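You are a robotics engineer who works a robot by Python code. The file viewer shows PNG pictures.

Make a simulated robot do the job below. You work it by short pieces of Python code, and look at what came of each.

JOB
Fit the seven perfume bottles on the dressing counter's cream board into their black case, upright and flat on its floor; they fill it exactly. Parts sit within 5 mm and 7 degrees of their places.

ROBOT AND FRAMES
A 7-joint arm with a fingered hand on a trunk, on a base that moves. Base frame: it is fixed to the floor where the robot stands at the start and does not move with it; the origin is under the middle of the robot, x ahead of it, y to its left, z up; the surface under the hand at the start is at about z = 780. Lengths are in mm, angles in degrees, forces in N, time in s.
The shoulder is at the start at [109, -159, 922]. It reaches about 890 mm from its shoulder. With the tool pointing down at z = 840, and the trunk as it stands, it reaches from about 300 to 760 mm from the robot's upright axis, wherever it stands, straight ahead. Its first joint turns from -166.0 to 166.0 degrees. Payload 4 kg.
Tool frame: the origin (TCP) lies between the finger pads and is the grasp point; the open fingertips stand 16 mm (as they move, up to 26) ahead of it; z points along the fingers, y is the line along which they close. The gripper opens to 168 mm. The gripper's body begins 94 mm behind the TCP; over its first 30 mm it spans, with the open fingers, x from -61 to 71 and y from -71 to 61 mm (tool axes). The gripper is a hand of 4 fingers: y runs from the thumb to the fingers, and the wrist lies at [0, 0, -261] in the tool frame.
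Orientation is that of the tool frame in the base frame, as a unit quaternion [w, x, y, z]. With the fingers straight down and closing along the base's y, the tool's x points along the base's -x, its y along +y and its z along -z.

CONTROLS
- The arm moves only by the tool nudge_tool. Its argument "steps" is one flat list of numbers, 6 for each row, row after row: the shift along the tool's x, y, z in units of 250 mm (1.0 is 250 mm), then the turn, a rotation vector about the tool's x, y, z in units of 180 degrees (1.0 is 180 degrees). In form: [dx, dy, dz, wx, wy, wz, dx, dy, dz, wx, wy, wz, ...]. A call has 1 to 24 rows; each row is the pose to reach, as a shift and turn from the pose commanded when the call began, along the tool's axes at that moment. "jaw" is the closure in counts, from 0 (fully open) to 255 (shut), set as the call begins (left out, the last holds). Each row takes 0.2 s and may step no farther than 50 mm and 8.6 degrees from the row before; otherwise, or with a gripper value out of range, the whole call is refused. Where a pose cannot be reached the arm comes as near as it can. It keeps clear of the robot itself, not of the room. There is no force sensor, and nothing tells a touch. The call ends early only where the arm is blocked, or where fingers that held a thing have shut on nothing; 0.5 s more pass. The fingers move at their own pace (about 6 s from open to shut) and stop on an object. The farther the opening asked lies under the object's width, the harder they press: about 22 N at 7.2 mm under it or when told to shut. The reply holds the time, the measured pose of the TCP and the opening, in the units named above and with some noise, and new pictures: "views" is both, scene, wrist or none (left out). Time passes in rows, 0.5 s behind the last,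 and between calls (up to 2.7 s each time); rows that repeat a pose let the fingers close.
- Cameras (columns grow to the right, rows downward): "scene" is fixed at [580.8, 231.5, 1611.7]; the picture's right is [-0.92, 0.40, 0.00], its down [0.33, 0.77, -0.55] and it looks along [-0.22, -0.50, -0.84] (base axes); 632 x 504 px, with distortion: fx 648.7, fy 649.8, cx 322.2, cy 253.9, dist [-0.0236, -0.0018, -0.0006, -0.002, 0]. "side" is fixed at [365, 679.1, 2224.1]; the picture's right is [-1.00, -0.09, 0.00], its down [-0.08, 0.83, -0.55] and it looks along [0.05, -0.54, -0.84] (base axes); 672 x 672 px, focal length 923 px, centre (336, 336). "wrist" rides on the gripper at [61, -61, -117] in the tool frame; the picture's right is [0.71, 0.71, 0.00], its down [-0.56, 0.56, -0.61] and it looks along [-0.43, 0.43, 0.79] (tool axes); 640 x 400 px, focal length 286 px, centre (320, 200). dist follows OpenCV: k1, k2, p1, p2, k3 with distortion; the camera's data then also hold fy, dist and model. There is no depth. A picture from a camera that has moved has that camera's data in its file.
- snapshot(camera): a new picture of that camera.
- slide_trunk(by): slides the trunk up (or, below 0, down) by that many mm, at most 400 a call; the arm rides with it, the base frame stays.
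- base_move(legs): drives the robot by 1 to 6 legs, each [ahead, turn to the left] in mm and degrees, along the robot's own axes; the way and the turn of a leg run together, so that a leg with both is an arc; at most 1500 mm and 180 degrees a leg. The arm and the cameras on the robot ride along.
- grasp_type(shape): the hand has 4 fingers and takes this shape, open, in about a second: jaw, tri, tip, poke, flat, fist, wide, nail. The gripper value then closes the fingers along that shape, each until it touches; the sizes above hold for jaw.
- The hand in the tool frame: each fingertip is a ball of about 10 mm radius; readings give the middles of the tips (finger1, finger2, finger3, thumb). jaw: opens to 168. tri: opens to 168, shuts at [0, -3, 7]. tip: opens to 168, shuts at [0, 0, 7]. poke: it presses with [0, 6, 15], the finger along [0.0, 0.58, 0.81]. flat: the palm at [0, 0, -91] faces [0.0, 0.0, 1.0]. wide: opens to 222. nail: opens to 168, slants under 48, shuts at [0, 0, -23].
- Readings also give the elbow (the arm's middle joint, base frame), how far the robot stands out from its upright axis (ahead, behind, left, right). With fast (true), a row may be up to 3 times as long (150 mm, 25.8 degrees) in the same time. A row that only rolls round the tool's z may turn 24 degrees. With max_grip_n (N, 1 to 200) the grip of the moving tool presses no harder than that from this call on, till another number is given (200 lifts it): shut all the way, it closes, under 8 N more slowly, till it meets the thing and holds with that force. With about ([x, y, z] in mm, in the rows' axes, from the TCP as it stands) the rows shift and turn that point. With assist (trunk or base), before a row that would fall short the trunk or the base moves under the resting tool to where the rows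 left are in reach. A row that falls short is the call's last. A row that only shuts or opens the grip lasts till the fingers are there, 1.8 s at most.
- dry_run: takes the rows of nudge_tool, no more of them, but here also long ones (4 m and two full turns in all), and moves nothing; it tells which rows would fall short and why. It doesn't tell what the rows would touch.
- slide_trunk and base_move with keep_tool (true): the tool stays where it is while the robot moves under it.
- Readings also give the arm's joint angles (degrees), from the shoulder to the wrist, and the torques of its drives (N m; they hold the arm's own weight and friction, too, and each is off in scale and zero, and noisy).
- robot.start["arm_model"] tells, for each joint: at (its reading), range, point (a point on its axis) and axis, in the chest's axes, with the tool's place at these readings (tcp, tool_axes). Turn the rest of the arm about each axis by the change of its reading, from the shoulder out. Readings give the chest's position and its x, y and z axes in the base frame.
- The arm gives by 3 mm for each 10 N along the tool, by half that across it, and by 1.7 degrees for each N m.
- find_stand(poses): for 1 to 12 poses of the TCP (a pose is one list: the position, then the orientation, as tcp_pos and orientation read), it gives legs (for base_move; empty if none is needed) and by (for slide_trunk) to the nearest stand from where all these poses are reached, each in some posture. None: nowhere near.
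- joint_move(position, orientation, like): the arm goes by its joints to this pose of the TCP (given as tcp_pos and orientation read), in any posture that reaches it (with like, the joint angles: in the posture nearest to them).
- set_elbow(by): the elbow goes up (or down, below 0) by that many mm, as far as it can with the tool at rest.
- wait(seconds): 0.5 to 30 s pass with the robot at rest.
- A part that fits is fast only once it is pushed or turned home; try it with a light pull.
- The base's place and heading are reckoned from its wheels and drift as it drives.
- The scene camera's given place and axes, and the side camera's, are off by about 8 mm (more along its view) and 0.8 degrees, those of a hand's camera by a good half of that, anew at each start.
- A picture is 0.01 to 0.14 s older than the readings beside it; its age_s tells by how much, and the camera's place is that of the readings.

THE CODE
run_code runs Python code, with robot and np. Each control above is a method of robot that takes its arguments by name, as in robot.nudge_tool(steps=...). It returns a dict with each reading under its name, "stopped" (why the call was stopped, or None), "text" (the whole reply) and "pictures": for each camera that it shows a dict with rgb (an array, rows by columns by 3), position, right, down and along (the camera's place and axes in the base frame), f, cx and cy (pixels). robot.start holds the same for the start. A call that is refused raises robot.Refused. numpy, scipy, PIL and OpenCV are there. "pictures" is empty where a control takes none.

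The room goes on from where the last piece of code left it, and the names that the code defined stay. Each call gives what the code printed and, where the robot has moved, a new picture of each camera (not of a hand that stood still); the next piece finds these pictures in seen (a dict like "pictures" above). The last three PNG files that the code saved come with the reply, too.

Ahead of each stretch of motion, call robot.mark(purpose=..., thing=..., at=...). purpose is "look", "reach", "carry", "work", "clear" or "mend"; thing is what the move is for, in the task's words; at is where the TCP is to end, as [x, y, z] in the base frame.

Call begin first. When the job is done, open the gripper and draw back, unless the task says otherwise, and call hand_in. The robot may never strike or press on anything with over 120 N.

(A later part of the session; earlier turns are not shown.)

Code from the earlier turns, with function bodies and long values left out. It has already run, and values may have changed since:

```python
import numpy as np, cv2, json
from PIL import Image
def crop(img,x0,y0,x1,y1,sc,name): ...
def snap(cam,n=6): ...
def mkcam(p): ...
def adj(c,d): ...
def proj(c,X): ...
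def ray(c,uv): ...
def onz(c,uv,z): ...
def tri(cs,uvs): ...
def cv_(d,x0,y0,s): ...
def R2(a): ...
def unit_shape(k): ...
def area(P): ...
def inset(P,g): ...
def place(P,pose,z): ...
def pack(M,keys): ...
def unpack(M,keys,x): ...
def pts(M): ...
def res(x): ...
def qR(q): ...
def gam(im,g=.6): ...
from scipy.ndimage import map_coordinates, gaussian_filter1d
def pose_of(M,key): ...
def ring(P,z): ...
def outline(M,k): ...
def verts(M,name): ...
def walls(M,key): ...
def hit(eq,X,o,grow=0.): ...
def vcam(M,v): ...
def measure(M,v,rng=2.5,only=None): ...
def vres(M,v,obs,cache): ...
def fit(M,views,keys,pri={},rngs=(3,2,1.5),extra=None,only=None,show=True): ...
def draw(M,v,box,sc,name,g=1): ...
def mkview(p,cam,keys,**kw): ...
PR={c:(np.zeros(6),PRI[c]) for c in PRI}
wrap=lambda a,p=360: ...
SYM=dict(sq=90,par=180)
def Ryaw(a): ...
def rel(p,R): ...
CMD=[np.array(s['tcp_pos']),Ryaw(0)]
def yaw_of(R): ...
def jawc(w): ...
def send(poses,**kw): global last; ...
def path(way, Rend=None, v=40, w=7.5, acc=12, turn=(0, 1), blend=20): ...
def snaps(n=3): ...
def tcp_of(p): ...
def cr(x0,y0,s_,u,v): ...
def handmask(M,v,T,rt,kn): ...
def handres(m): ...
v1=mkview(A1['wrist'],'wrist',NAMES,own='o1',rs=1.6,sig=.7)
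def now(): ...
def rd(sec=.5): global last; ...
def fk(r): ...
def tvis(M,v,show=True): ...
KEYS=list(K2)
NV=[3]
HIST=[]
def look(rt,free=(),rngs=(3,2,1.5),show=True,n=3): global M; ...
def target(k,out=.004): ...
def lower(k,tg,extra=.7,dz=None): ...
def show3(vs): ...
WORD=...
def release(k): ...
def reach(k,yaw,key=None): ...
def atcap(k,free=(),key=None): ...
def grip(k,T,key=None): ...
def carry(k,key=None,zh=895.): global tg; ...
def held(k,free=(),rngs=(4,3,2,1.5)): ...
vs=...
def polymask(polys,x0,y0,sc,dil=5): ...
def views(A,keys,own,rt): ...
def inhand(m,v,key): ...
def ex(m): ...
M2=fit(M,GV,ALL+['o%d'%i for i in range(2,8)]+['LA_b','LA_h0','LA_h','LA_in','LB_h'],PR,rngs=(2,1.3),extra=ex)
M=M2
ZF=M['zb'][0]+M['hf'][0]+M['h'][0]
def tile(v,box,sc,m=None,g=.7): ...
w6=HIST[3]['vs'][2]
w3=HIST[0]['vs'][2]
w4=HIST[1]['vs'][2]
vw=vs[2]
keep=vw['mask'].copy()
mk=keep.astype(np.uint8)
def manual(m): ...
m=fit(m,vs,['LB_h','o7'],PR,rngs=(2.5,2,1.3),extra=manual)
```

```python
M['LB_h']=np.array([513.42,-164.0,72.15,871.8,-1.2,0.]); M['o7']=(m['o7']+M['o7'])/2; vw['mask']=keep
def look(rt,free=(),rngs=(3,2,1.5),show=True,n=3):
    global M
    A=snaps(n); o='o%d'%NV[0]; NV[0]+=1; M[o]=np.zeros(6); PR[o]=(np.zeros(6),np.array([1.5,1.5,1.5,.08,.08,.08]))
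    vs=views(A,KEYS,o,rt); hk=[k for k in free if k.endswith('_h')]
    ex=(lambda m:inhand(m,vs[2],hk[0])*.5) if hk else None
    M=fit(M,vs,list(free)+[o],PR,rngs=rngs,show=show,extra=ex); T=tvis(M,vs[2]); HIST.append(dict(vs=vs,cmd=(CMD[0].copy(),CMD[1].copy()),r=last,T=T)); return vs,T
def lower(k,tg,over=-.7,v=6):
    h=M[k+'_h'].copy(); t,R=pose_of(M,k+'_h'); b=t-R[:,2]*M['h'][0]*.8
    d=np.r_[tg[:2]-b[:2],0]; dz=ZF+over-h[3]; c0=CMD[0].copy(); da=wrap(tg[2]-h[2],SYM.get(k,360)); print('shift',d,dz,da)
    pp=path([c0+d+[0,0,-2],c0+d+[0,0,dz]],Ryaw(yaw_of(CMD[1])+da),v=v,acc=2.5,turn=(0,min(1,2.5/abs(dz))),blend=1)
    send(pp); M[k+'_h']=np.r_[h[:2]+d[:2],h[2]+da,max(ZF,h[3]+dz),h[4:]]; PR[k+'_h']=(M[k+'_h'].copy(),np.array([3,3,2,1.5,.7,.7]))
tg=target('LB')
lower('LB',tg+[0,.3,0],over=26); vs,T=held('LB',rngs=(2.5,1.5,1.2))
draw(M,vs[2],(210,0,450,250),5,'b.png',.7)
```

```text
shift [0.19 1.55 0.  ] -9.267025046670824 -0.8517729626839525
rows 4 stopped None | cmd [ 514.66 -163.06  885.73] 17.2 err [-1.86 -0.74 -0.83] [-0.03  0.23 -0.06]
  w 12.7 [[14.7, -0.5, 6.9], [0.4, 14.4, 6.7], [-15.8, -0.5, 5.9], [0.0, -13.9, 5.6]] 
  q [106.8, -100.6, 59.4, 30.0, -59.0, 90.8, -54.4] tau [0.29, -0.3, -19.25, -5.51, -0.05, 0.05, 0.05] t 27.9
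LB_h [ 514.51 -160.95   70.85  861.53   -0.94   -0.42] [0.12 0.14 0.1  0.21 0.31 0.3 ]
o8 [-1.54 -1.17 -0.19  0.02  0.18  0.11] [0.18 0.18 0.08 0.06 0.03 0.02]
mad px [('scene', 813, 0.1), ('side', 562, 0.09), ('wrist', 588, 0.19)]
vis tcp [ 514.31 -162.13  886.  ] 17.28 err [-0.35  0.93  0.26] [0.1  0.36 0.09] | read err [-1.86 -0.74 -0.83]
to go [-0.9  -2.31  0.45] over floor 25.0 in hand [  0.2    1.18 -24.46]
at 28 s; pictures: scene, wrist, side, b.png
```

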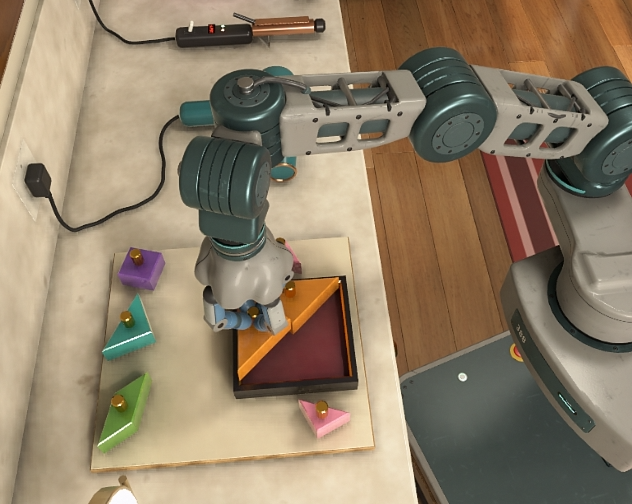

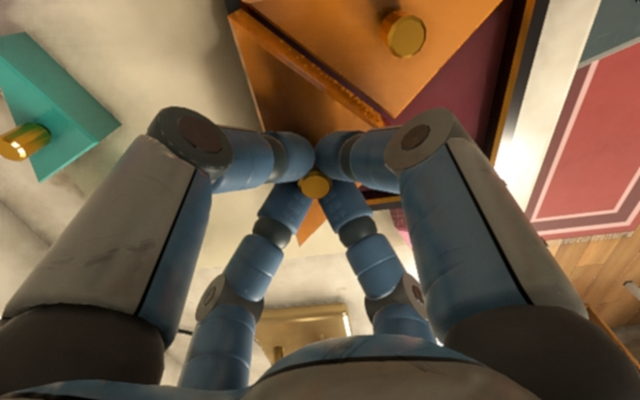

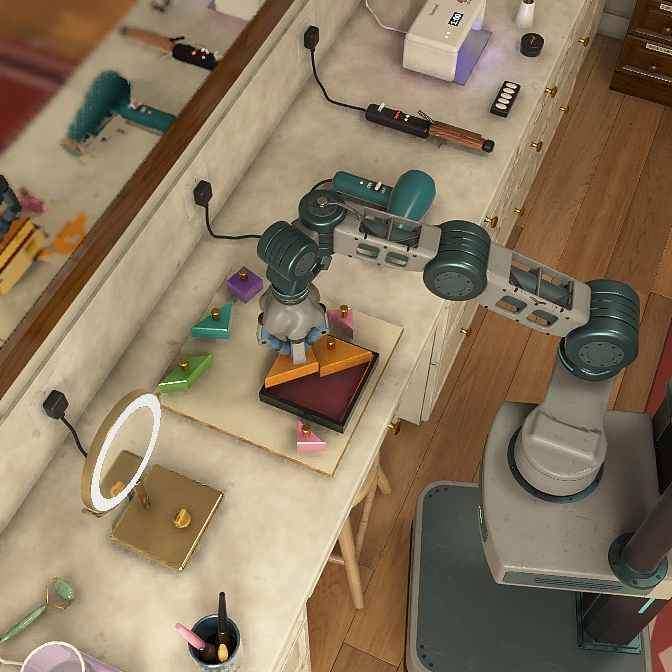

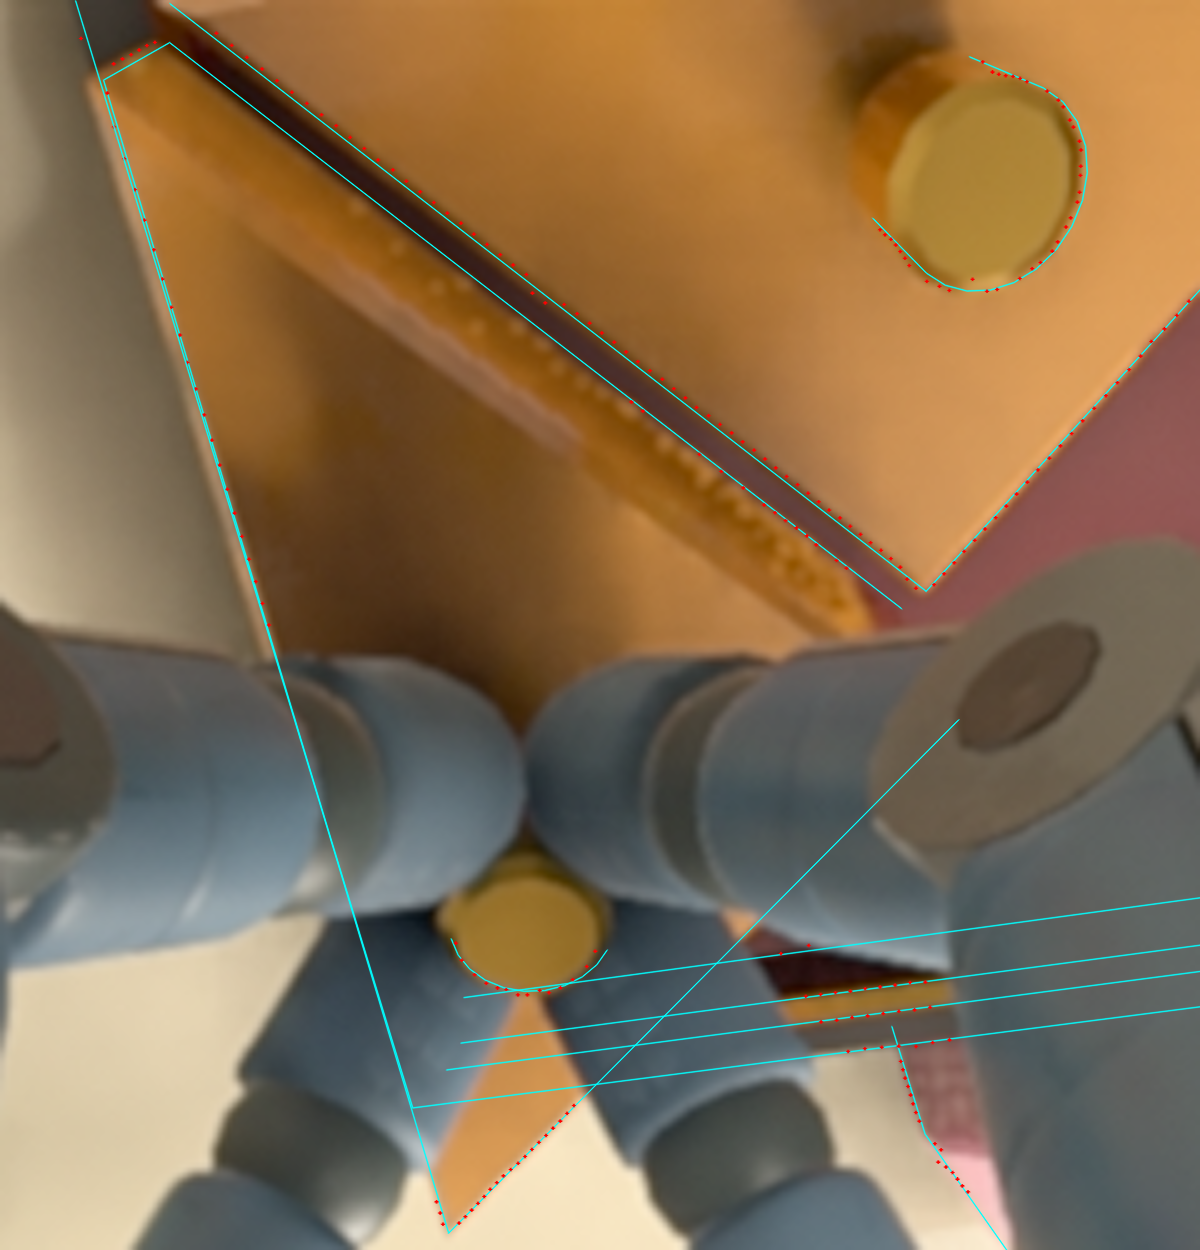

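```python
_measure=measure
def measure(M,v,rng=2.5,only=None):
    out=_measure(M,v,rng,only)
    if v['cam']!='wrist': return out
    c=vcam(M,v); lum=v['img'].mean(2)
    for o in out:
        if o['n'][0]!='body': continue
        V=verts(M,o['n']); n=len(V)//3; uv=proj(c,V)
        mid=(o['I']//n==1)&(o['J']//n==1)
        if not mid.any(): continue
        I=o['I'][mid];J=o['J'][mid];T=o['T'][mid];N=o['N'][mid]; m=o['m'][mid]
        wd=np.sum(((uv[I]-uv[I+n])*(1-T)+(uv[J]-uv[J+n])*T)*N,1)
        L=lambda p:map_coordinates(lum,[p[:,1]-.5,p[:,0]-.5],order=1,mode='nearest')
        amb=(wd>.8)&(wd<4)&(L(m+4*N)>L(m-4*N)-15)
        idx=np.where(mid)[0][amb]; o['w'][idx]*=.2; o['m'][idx]+=N[amb]*wd[amb,None]*.5
    return out
M['LB_h']=np.array([514.6,-161.4,71.15,861.9,-1.1,-.1])
lower('LB',tg,over=-.3); vs,T=held('LB',rngs=(2.5,1.5,1.2))
draw(M,vs[2],(210,0,450,250),4,'b.png',.7)
```

```text
shift [-1.03 -1.39  0.  ] -25.6670250466708 0.14822703731604747
rows 7 stopped None | cmd [ 513.63 -164.45  860.07] 17.34 err [-2.33 -0.15 -1.17] [-0.02  0.11 -0.21]
  w 12.7 [[14.5, 0.1, 6.3], [0.1, 15.5, 6.5], [-15.8, -0.5, 5.9], [0.0, -13.9, 5.6]] 
  q [109.9, -103.2, 65.2, 24.3, -60.8, 90.8, -53.2] tau [-1.39, -0.72, -18.04, -4.21, -0.02, -0.16, 0.01] t 29.8
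LB_h [ 512.97 -162.05   71.69  836.92    0.15   -0.73] [0.13 0.16 0.1  0.24 0.3  0.37]
o9 [-0.93  0.55 -0.39 -0.1   0.04  0.03] [0.13 0.14 0.07 0.05 0.03 0.02]
mad px [('scene', 802, 0.1), ('side', 556, 0.09), ('wrist', 532, 0.19)]
vis tcp [ 512.21 -163.16  860.78] 17.27 err [-1.41  1.29  0.71] [ 0.1   0.13 -0.07] | read err [-2.33 -0.15 -1.17]
to go [ 0.64 -1.2  -0.39] over floor 0.39 in hand [  0.75   1.11 -23.86]
at 30 s; pictures: scene, wrist, side, b.png
```

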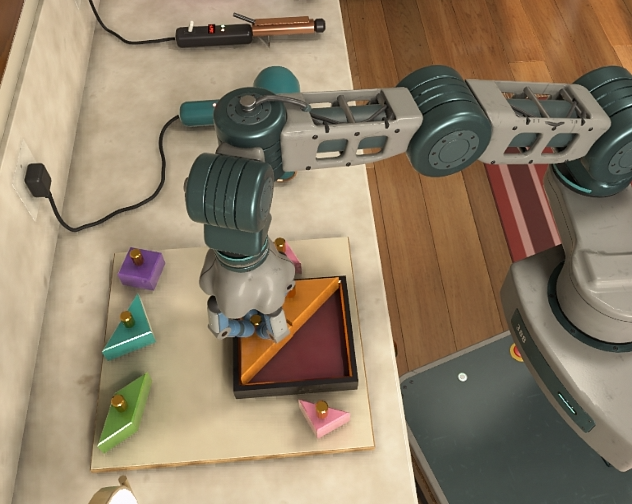

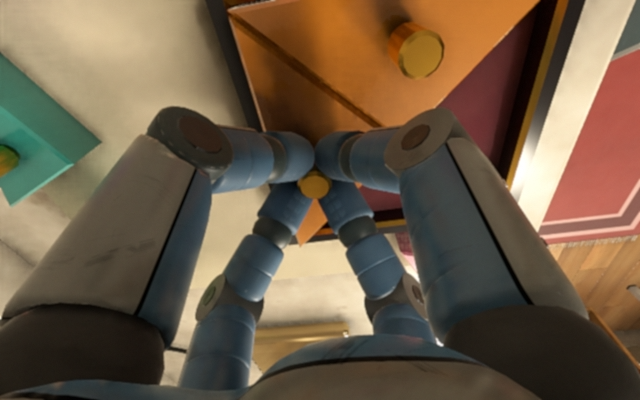

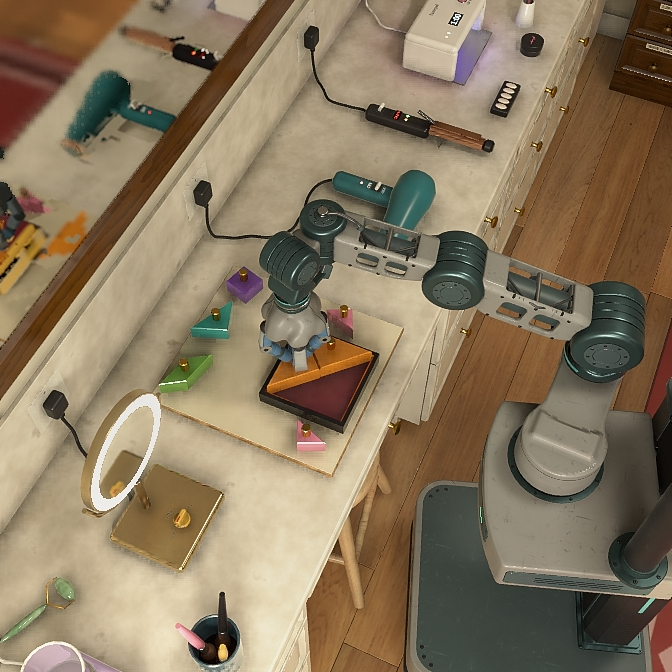

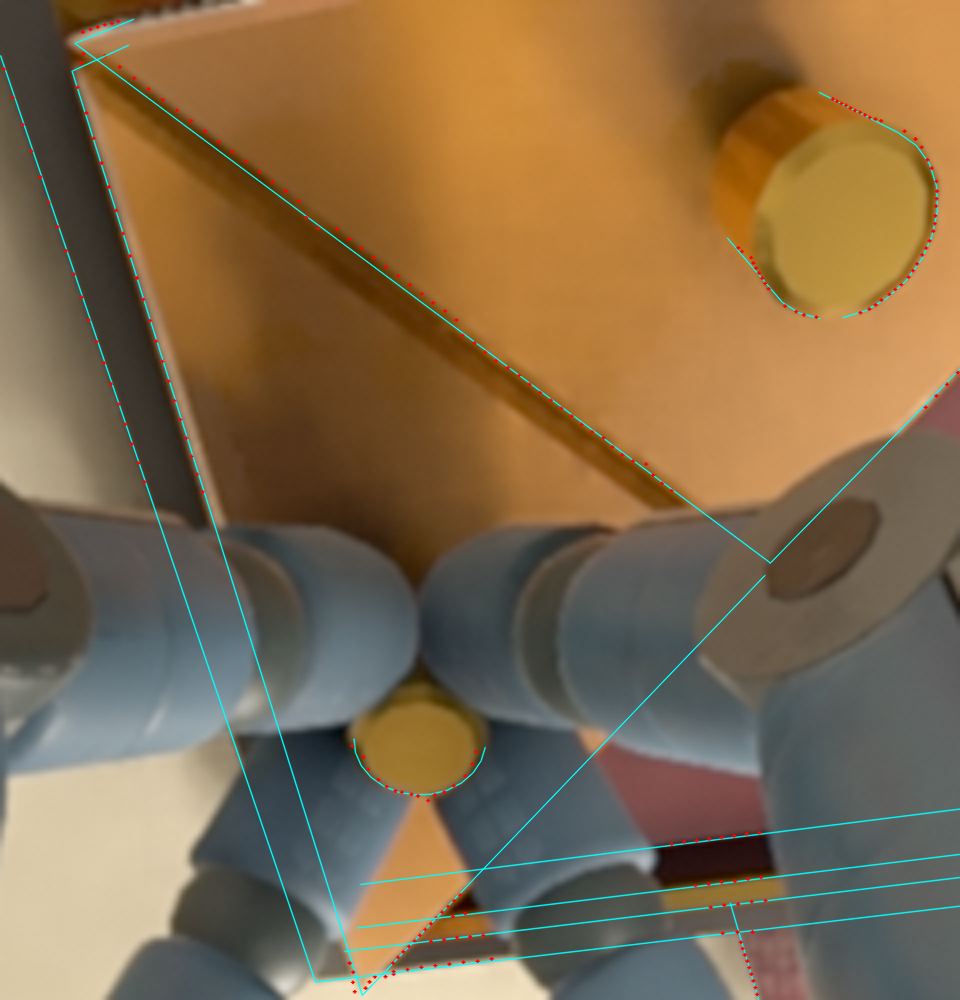

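```python
def slide(k,d,da=0,dz=0):
    d=np.array(d,float); robot.mark(purpose='work',thing=WORD[k],at=[float(x) for x in CMD[0]+np.r_[d,dz]])
    send(path([CMD[0]+np.r_[d,dz]],Ryaw(yaw_of(CMD[1])+da),v=2,acc=2.5))
    M[k+'_h']=M[k+'_h']+np.r_[d*.75,da,0,0,0]; PR[k+'_h']=(M[k+'_h'].copy(),np.array([3,3,2,1.5,.7,.7]))
slide('LB',[1.1,-2.1],-.2,.3); vs,T=held('LB',['LA_in','case'],rngs=(2.5,1.5,1.2))
draw(M,vs[2],(210,0,450,250),4,'b.png',.7)
```

```text
rows 2 stopped None | cmd [ 514.73 -166.55  860.37] 17.14 err [-2.53  1.45 -1.87] [-0.02  0.11  0.1 ]
  w 12.7 [[14.5, 0.1, 6.3], [1.0, 15.1, 6.6], [-15.8, -0.5, 5.9], [0.0, -13.9, 5.6]] 
  q [109.6, -102.8, 65.1, 24.5, -60.7, 90.7, -53.4] tau [0.47, 0.34, -18.61, -4.73, 0.12, 0.04, 0.0] t 30.7
LB_h [ 513.42 -162.49   71.71  836.54    0.57   -0.7 ] [0.14 0.16 0.1  0.23 0.3  0.37]
LA_in [ 452.95 -192.94  -19.15] [0.1  0.08 0.08]
case [ 468.68 -148.1   -18.7 ] [0.05 0.07 0.05]
o10 [ 1.11 -0.68  0.35 -0.1   0.07 -0.03] [0.19 0.17 0.09 0.06 0.04 0.03]
mad px [('scene', 823, 0.11), ('side', 558, 0.1), ('wrist', 534, 0.19)]
vis tcp [ 512.66 -163.81  860.65] 17.33 err [-2.07  2.74  0.29] [0.15 0.2  0.18] | read err [-2.53  1.45 -1.87]
to go [ 0.19 -0.77 -0.41] over floor 0.01 in hand [  0.76   1.33 -24.11]
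at 31 s; pictures: scene, wrist, side, b.png
```

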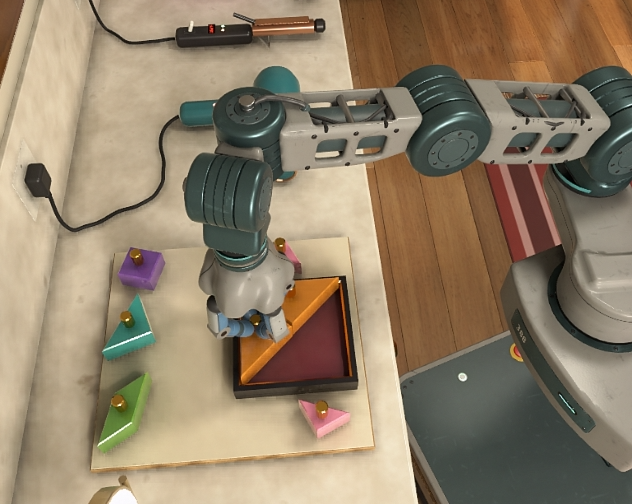

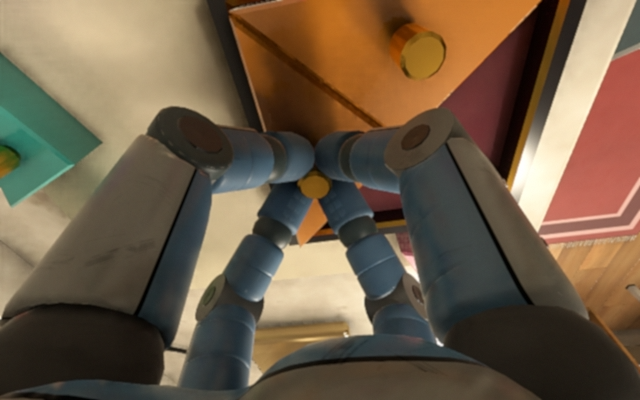

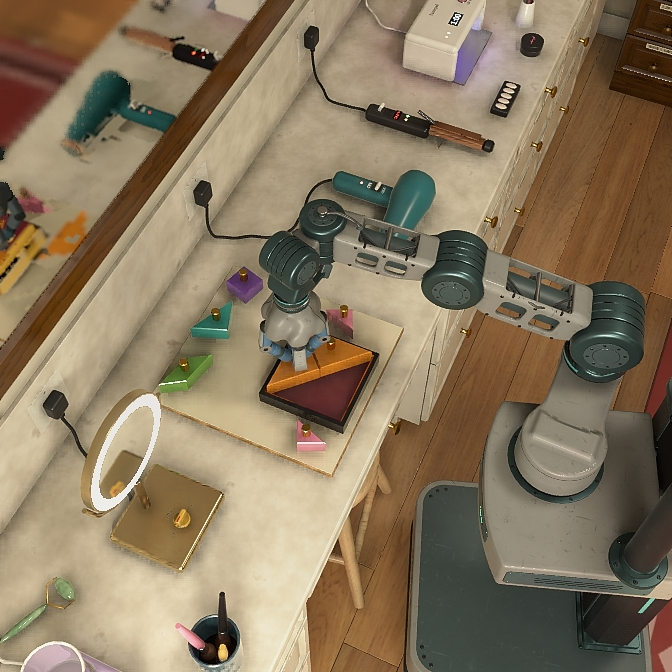

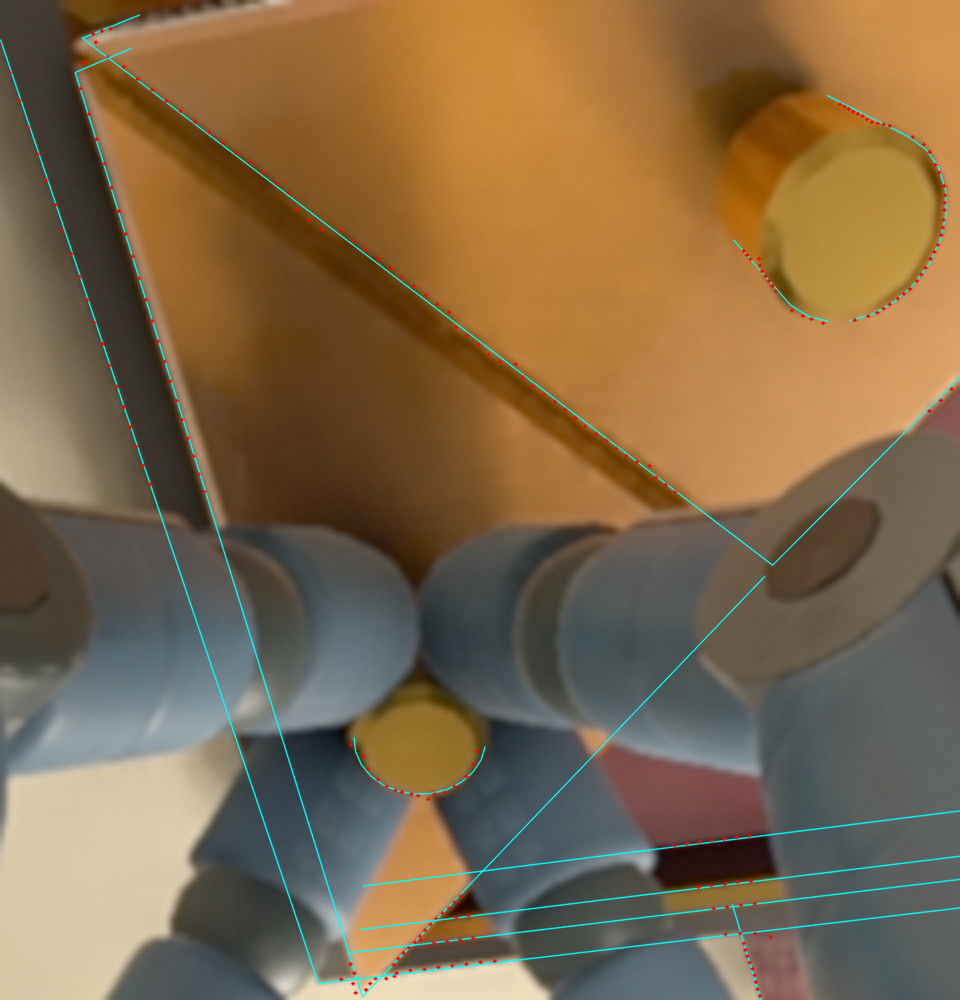

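```python
slide('LB',[.4,-1.4],0,.2)
release('LB'); E=np.array([-1.,2.5,0]); reach('par',-2)
vs,T=atcap('par',['LA_in','LB_in']); show3(vs)
```

```text
rows 2 stopped None | cmd [ 515.13 -167.95  860.57] 17.14 err [-2.43  1.35 -1.17] [0.1  0.13 0.1 ]
  w 12.6 [[14.5, 0.1, 6.3], [1.0, 15.1, 6.6], [-15.8, -0.5, 5.9], [0.0, -13.9, 5.6]] 
  q [109.4, -102.3, 65.1, 24.5, -60.7, 90.7, -53.6] tau [1.08, 0.66, -18.23, -5.14, 0.11, 0.21, 0.02] t 31.6
rows 1 stopped None | cmd [ 515.13 -167.95  860.57] 17.14 err [-0.83  1.55 -2.77] [-0.03  0.23  0.1 ]
  w 27.6 [[23.9, 0.2, 6.8], [0.5, 24.1, 6.0], [-23.5, 0.0, 6.2], [0.2, -21.9, 5.8]] 
  q [109.5, -102.5, 65.4, 24.0, -60.8, 90.8, -53.5] tau [0.43, -0.39, -18.57, -5.1, -0.05, 0.08, 0.05] t 32.6
rows 16 stopped None | cmd [ 707.88 -133.52  849.  ] -2.0 err [ 1.22  0.62 -0.7 ] [0.   0.   0.28]
  w 27.4 [[23.9, 0.2, 6.8], [0.0, 24.2, 6.7], [-23.5, 0.0, 6.2], [0.0, -23.9, 6.9]] 
  q [51.9, -47.5, 66.9, 22.4, -31.5, 90.0, -61.1] tau [0.95, -0.15, -19.23, -5.33, -0.09, 0.05, 0.06] t 36.1
par [ 706.02 -131.64 -120.67] [0.2  0.17 0.16]
LA_in [ 453.13 -192.94  -18.77] [0.16 0.08 0.12]
LB_in [ 513.95 -164.18   70.88] [0.1  0.13 0.11]
o11 [ 0.09 -0.28  0.47 -0.01 -0.02 -0.01] [0.32 0.38 0.45 0.08 0.08 0.08]
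mad px [('scene', 758, 0.09), ('side', 568, 0.1), ('wrist', 174, 0.07)]
vis tcp [ 708.35 -131.7   848.4 ] -1.75 err [ 0.47  1.82 -0.6 ] [-0.16  0.08  0.25] | read err [ 1.22  0.62 -0.7 ]
cap - tcp [-2.33  0.06]
LA_in off place [-0.35  0.07 -0.08]
LB_in off place [ 0.36 -0.88 -0.43]
at 36 s; pictures: scene, wrist, side, a.png, c.png
```

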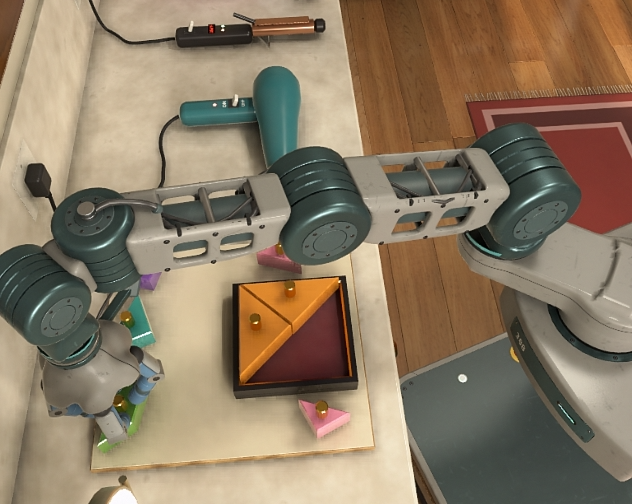

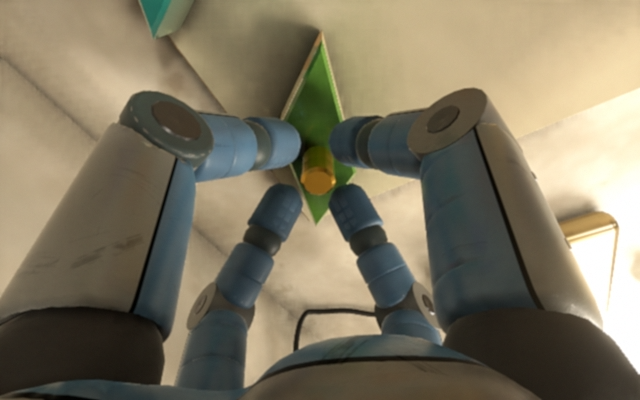

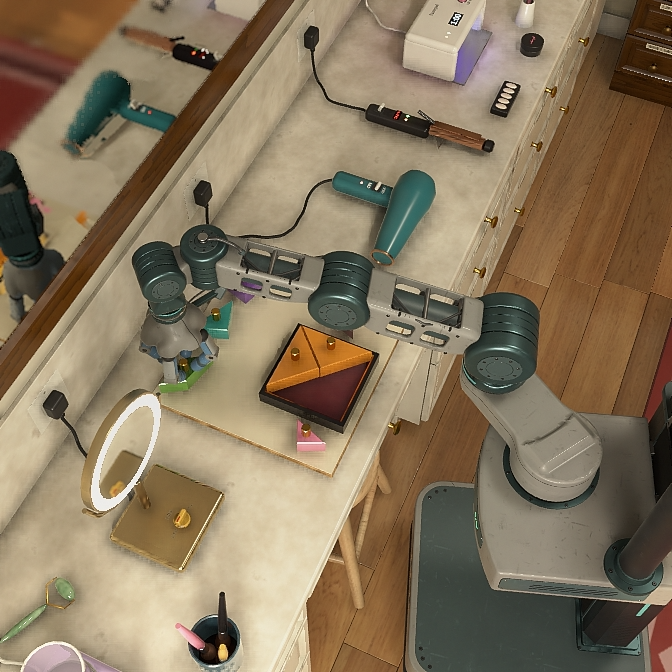

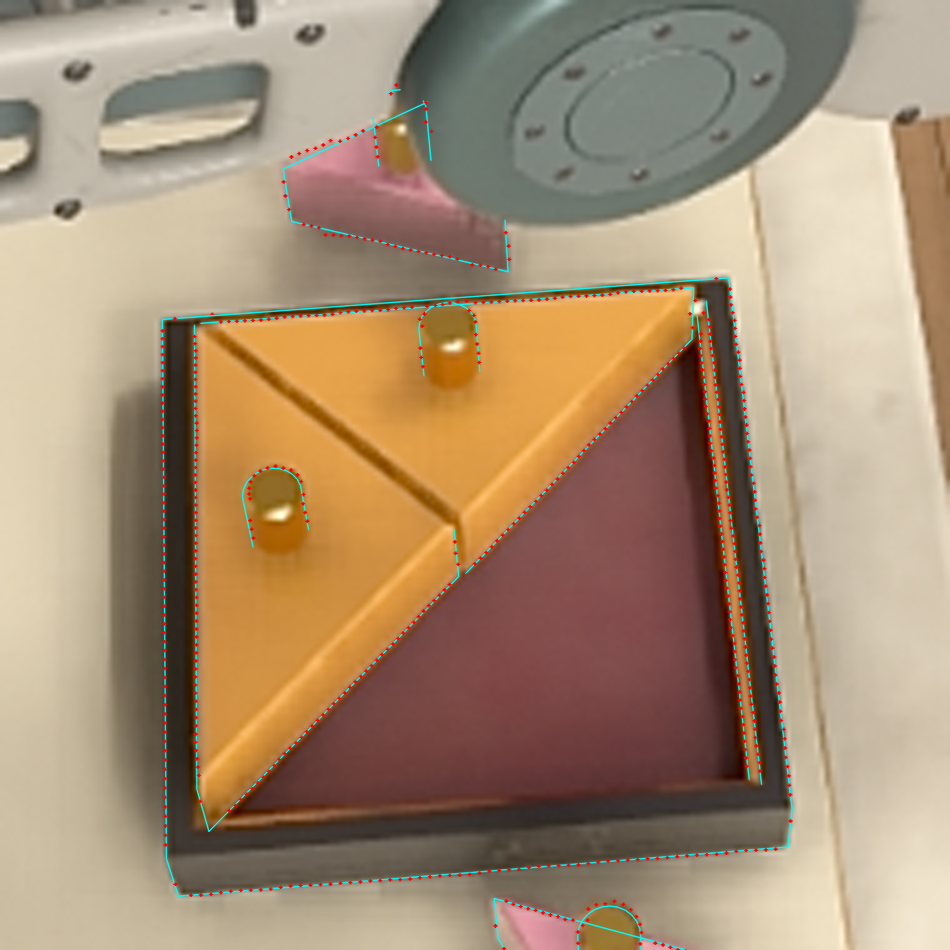

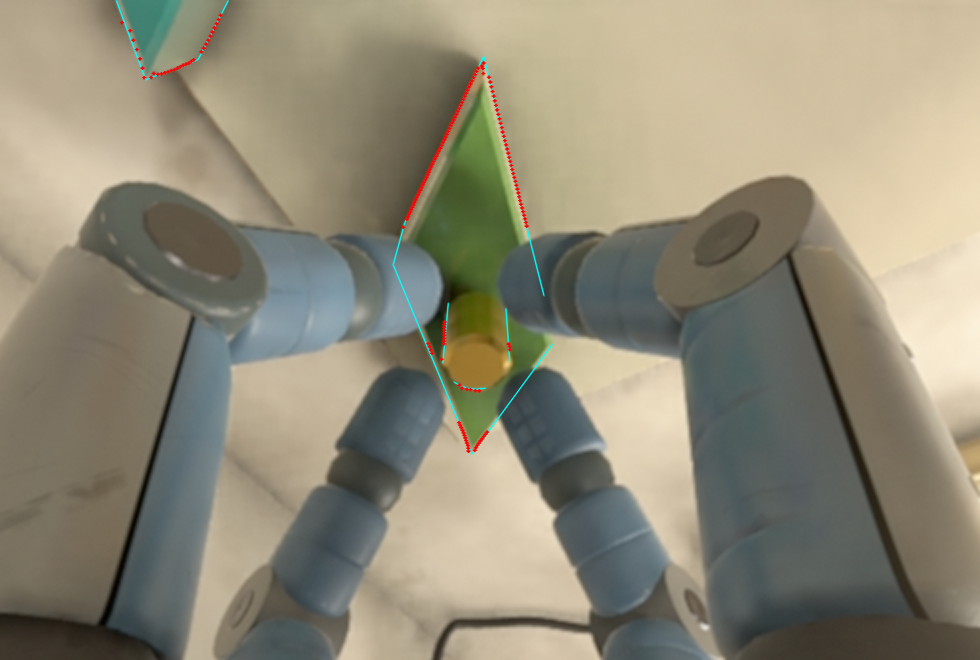

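```python
def grip(k,T,key=None):
    key=key or k; d=M[key][:2]-T[0][:2]
    if np.linalg.norm(d)>.7:
        p=CMD[0]+np.r_[d,0]; r=send([(p,CMD[1])]*4,jaw=255,max_grip_n=16)
    else: r=send([(CMD[0],CMD[1])],jaw=255,max_grip_n=16)
    return r
def cf(x,y): return R2(M['case'][2])@np.array([x,y],float)
def gaps(k,key=None,level=-1):
    key=key or k+'_h'; t,R=pose_of(M,key); P=(ring(outline(M,k),level*M['h'][0])@R.T+t)[:,:2]; out={}
    def sep(P,Q):
        best=-1e9
        for A,B in((P,Q),(Q,P)):
            e=np.roll(A,-1,0)-A; e/=np.linalg.norm(e,axis=1)[:,None]; n=np.c_[e[:,1],-e[:,0]]*np.sign(area(A))
            for a,nn in zip(A,n): best=max(best,((B-a)@nn).min())
        return best
    for o in KEYS:
        if o.endswith('_in') and o!=key:
            d=sep(P,place(outline(M,o[:-3]),M[o],0)[:,:2])
            if d<8: out[o]=round(float(d),2)
    L=(P-M['case'][:2])@R2(M['case'][2]); ci=M['ci'][0]
    for nme,d in(('+x',ci-L[:,0].max()),('-x',ci+L[:,0].min()),('+y',ci-L[:,1].max()),('-y',ci+L[:,1].min())):
        if d<8: out[nme]=round(float(d),2)
    print(key,'gaps',out,'off (case axes)',((t+R[:,2]*level*M['h'][0])[:2]-target(k)[:2])@R2(M['case'][2]),round(wrap(M[key][2]-target(k)[2],SYM.get(k,360)),2))
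r=grip('par',T)
if 9<r['gripper_width']<16:
    EP=np.array([-.7,1.0])-cf(0,1.5); carry('par'); vs,T=held('par'); gaps('par')
    draw(M,vs[0],(220,240,390,410),6,'a.png',.7);draw(M,vs[2],(180,0,460,260),4,'c.png',.7)
```

```text
rows 4 stopped None | cmd [ 705.55 -133.46  849.  ] -2.0 err [0.25 0.96 0.2 ] [0.   0.11 0.28]
  w 11.1 [[14.4, 0.4, 6.0], [-0.5, 15.9, 6.0], [-15.1, 0.0, 6.3], [-0.3, -12.5, 7.0]] 
  q [52.7, -48.4, 66.8, 22.6, -31.9, 90.0, -60.7] tau [0.83, -0.1, -19.57, -5.44, -0.06, -0.02, 0.03] t 37.4
rows 19 stopped None | cmd [ 413.64 -147.42  895.  ] 9.97 err [-1.24  0.92 -3.2 ] [-0.21 -0.25 -0.1 ]
  w 11.3 [[14.4, 0.4, 6.0], [-0.5, 15.9, 6.0], [-15.6, -0.2, 4.3], [-0.3, -12.5, 7.0]] 
  q [96.1, -101.7, 13.3, 103.8, 2.1, 62.8, -96.1] tau [0.46, -0.15, -12.15, -5.3, 0.0, 0.05, 0.01] t 42.1
now [ 411.56 -145.59  894.96] 9.94 err [-2.07  1.83 -0.04] [-0.21 -0.02 -0.04]
par_h [ 412.58 -145.01 -109.14  869.94   -0.51   -0.97] [0.16 0.17 0.12 0.31 0.34 0.3 ]
o12 [-0.06 -0.84  0.39 -0.07 -0.09 -0.04] [0.16 0.28 0.17 0.06 0.04 0.03]
mad px [('scene', 753, 0.11), ('side', 495, 0.11), ('wrist', 667, 0.31)]
vis tcp [ 411.62 -146.    894.23] 9.91 err [-2.01  1.43 -0.77] [-0.22 -0.14 -0.06] | read err [-1.24  0.92 -3.2 ]
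to go [-0.12 -2.84  0.45] over floor 33.41 in hand [  0.95   0.99 -24.28]
par_h gaps {'LA_in': 3.36, '-x': -0.06, '-y': 4.43} off (case axes) [-0.22  2.64] -0.45
at 42 s; pictures: scene, wrist, side, a.png, c.png
```

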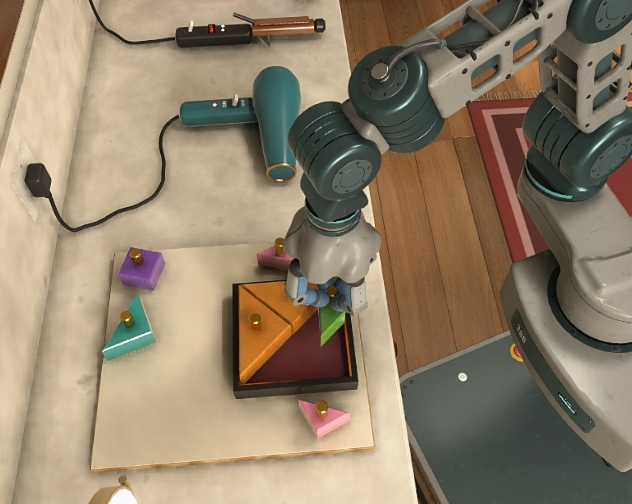

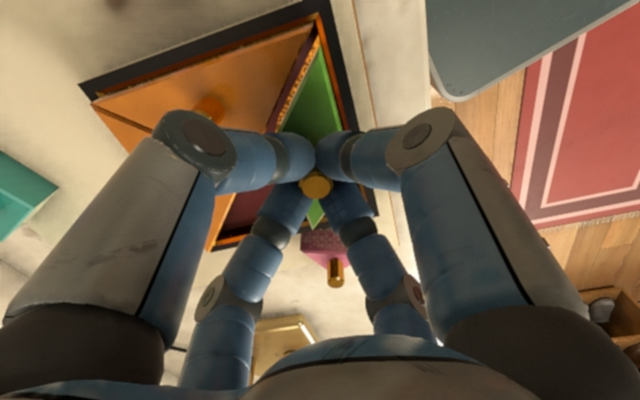

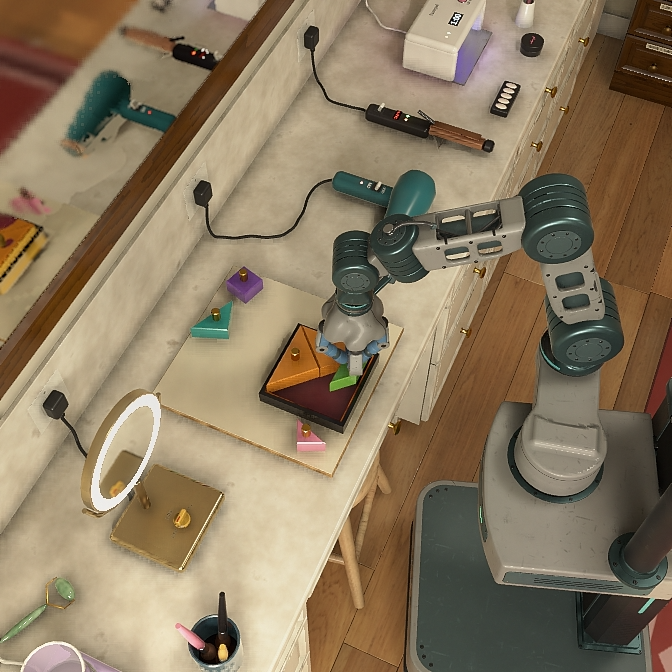

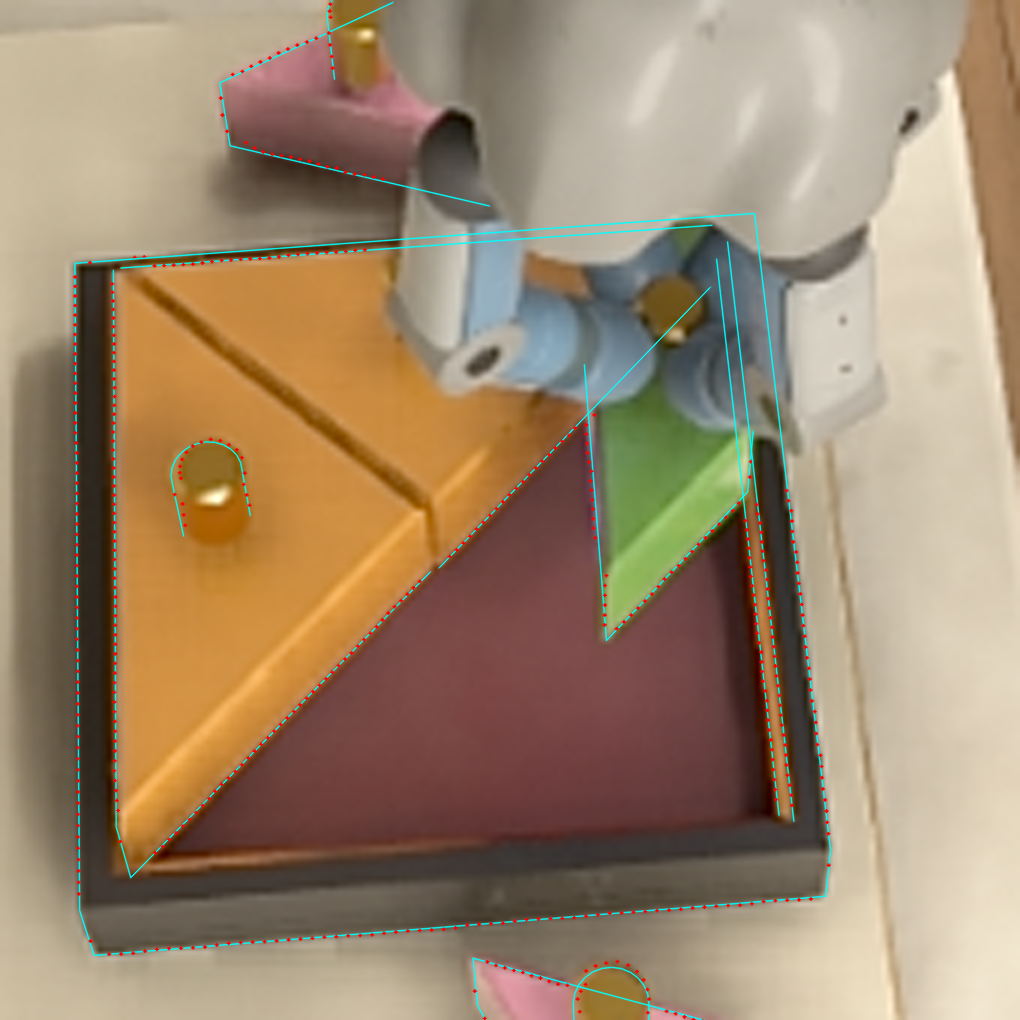

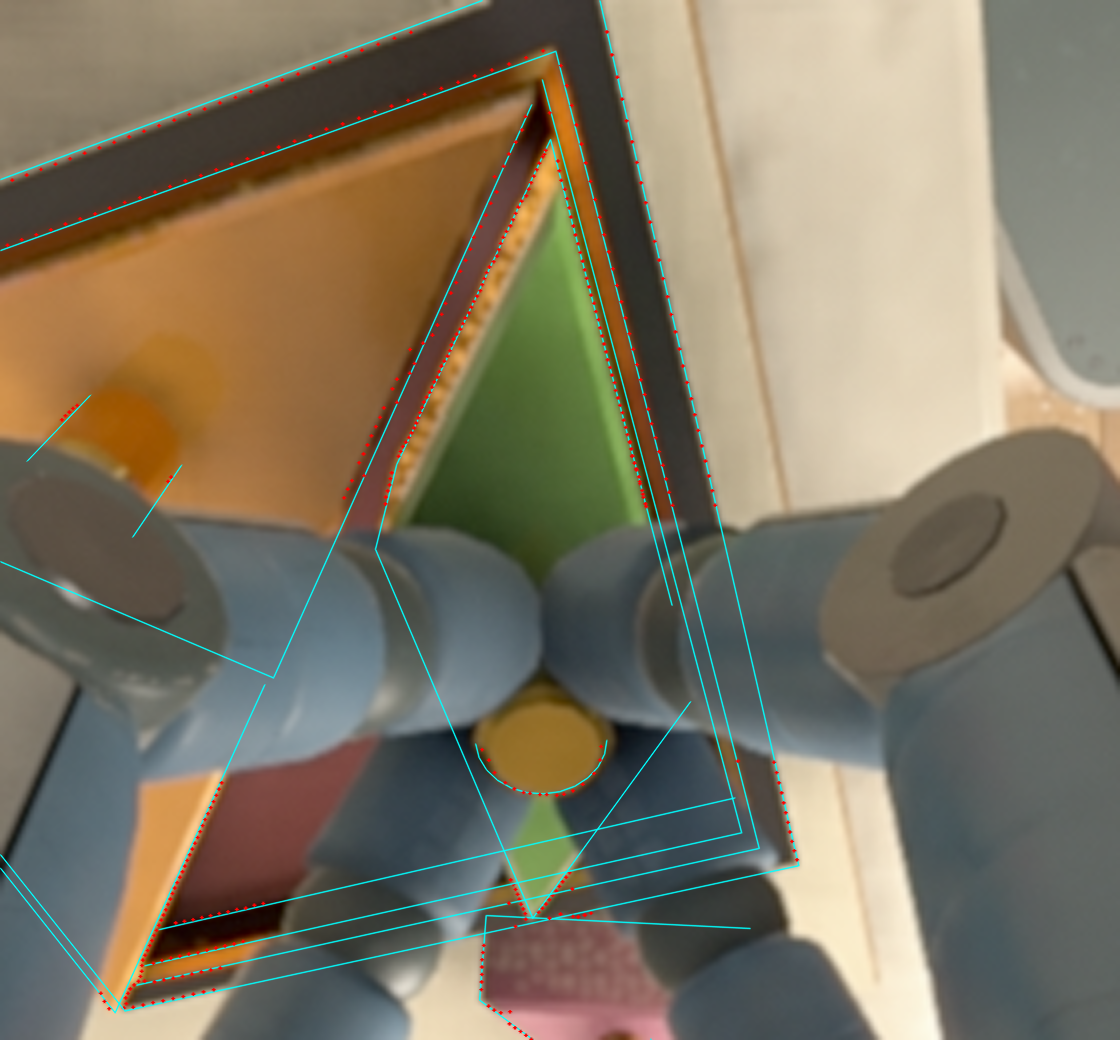

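```python
def descend(k,entry,final,over=1.,v=6,o1=25,o2=None):
    # entry / final: wanted offset of the base from its place, in the case's axes
    h=M[k+'_h'].copy(); t,R=pose_of(M,k+'_h'); b=t-R[:,2]*M['h'][0]*.8; c0=CMD[0].copy(); da=wrap(tg[2]-h[2],SYM.get(k,360)); o0=h[3]-ZF
    d=lambda off,o:c0+np.r_[tg[:2]+cf(*off)-b[:2],o-o0]
    way=[] if entry is None else [d(entry,o0-2),d(entry,o1)]
    if o2 is not None: way.append(d(final,o2))
    way.append(d(final,over)); print([w-c0 for w in way],da)
    send(path(way,Ryaw(yaw_of(CMD[1])+da),v=v,acc=2.5,turn=(0,min(1,3/abs(o0-over))),blend=2))
    M[k+'_h']=np.r_[h[:2]+(way[-1]-c0)[:2],h[2]+da,ZF+max(0,over),h[4:]]; PR[k+'_h']=(M[k+'_h'].copy(),np.array([3,3,2,1.5,.7,.7]))
descend('par',(0.1,2.6),(0,-.5),over=1.2); vs,T=held('par'); gaps('par')
draw(M,vs[2],(180,0,460,260),4,'c.png',.7)
```

```text
[array([ 0.4 , -0.19, -2.  ]), array([ 0.4 , -0.19, -8.41]), array([ -0.69,  -3.1 , -32.21])] 0.44761695688661973
rows 8 stopped None | cmd [ 412.94 -150.52  862.79] 10.42 err [-1.44 -0.58 -2.89] [-0.24  0.09  0.02]
  w 11.3 [[14.4, 0.4, 6.0], [-0.5, 15.9, 6.0], [-15.1, -0.6, 6.2], [-0.3, -12.5, 7.0]] 
  q [96.7, -101.4, 16.1, 106.8, 1.6, 57.0, -97.1] tau [0.05, -0.3, -12.47, -5.13, 0.1, 0.04, 0.01] t 44.2
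par_h [ 411.77 -149.37 -108.88  837.58    0.43   -1.04] [0.15 0.19 0.14 0.25 0.31 0.28]
o13 [-1.12 -0.34 -2.49 -0.06  0.17 -0.05] [0.15 0.29 0.13 0.07 0.04 0.03]
mad px [('scene', 740, 0.11), ('side', 494, 0.1), ('wrist', 505, 0.3)]
vis tcp [ 410.08 -151.96  863.64] 10.59 err [-2.86 -1.44  0.85] [-0.11  0.07  0.17] | read err [-1.44 -0.58 -2.89]
to go [0.68 1.52 0.18] over floor 1.05 in hand [  1.69   2.59 -26.05]
par_h gaps {'LA_in': 0.23, '-x': 0.7, '-y': 0.44} off (case axes) [ 0.28 -1.27] -0.18
at 44 s; pictures: scene, wrist, side, c.png
```

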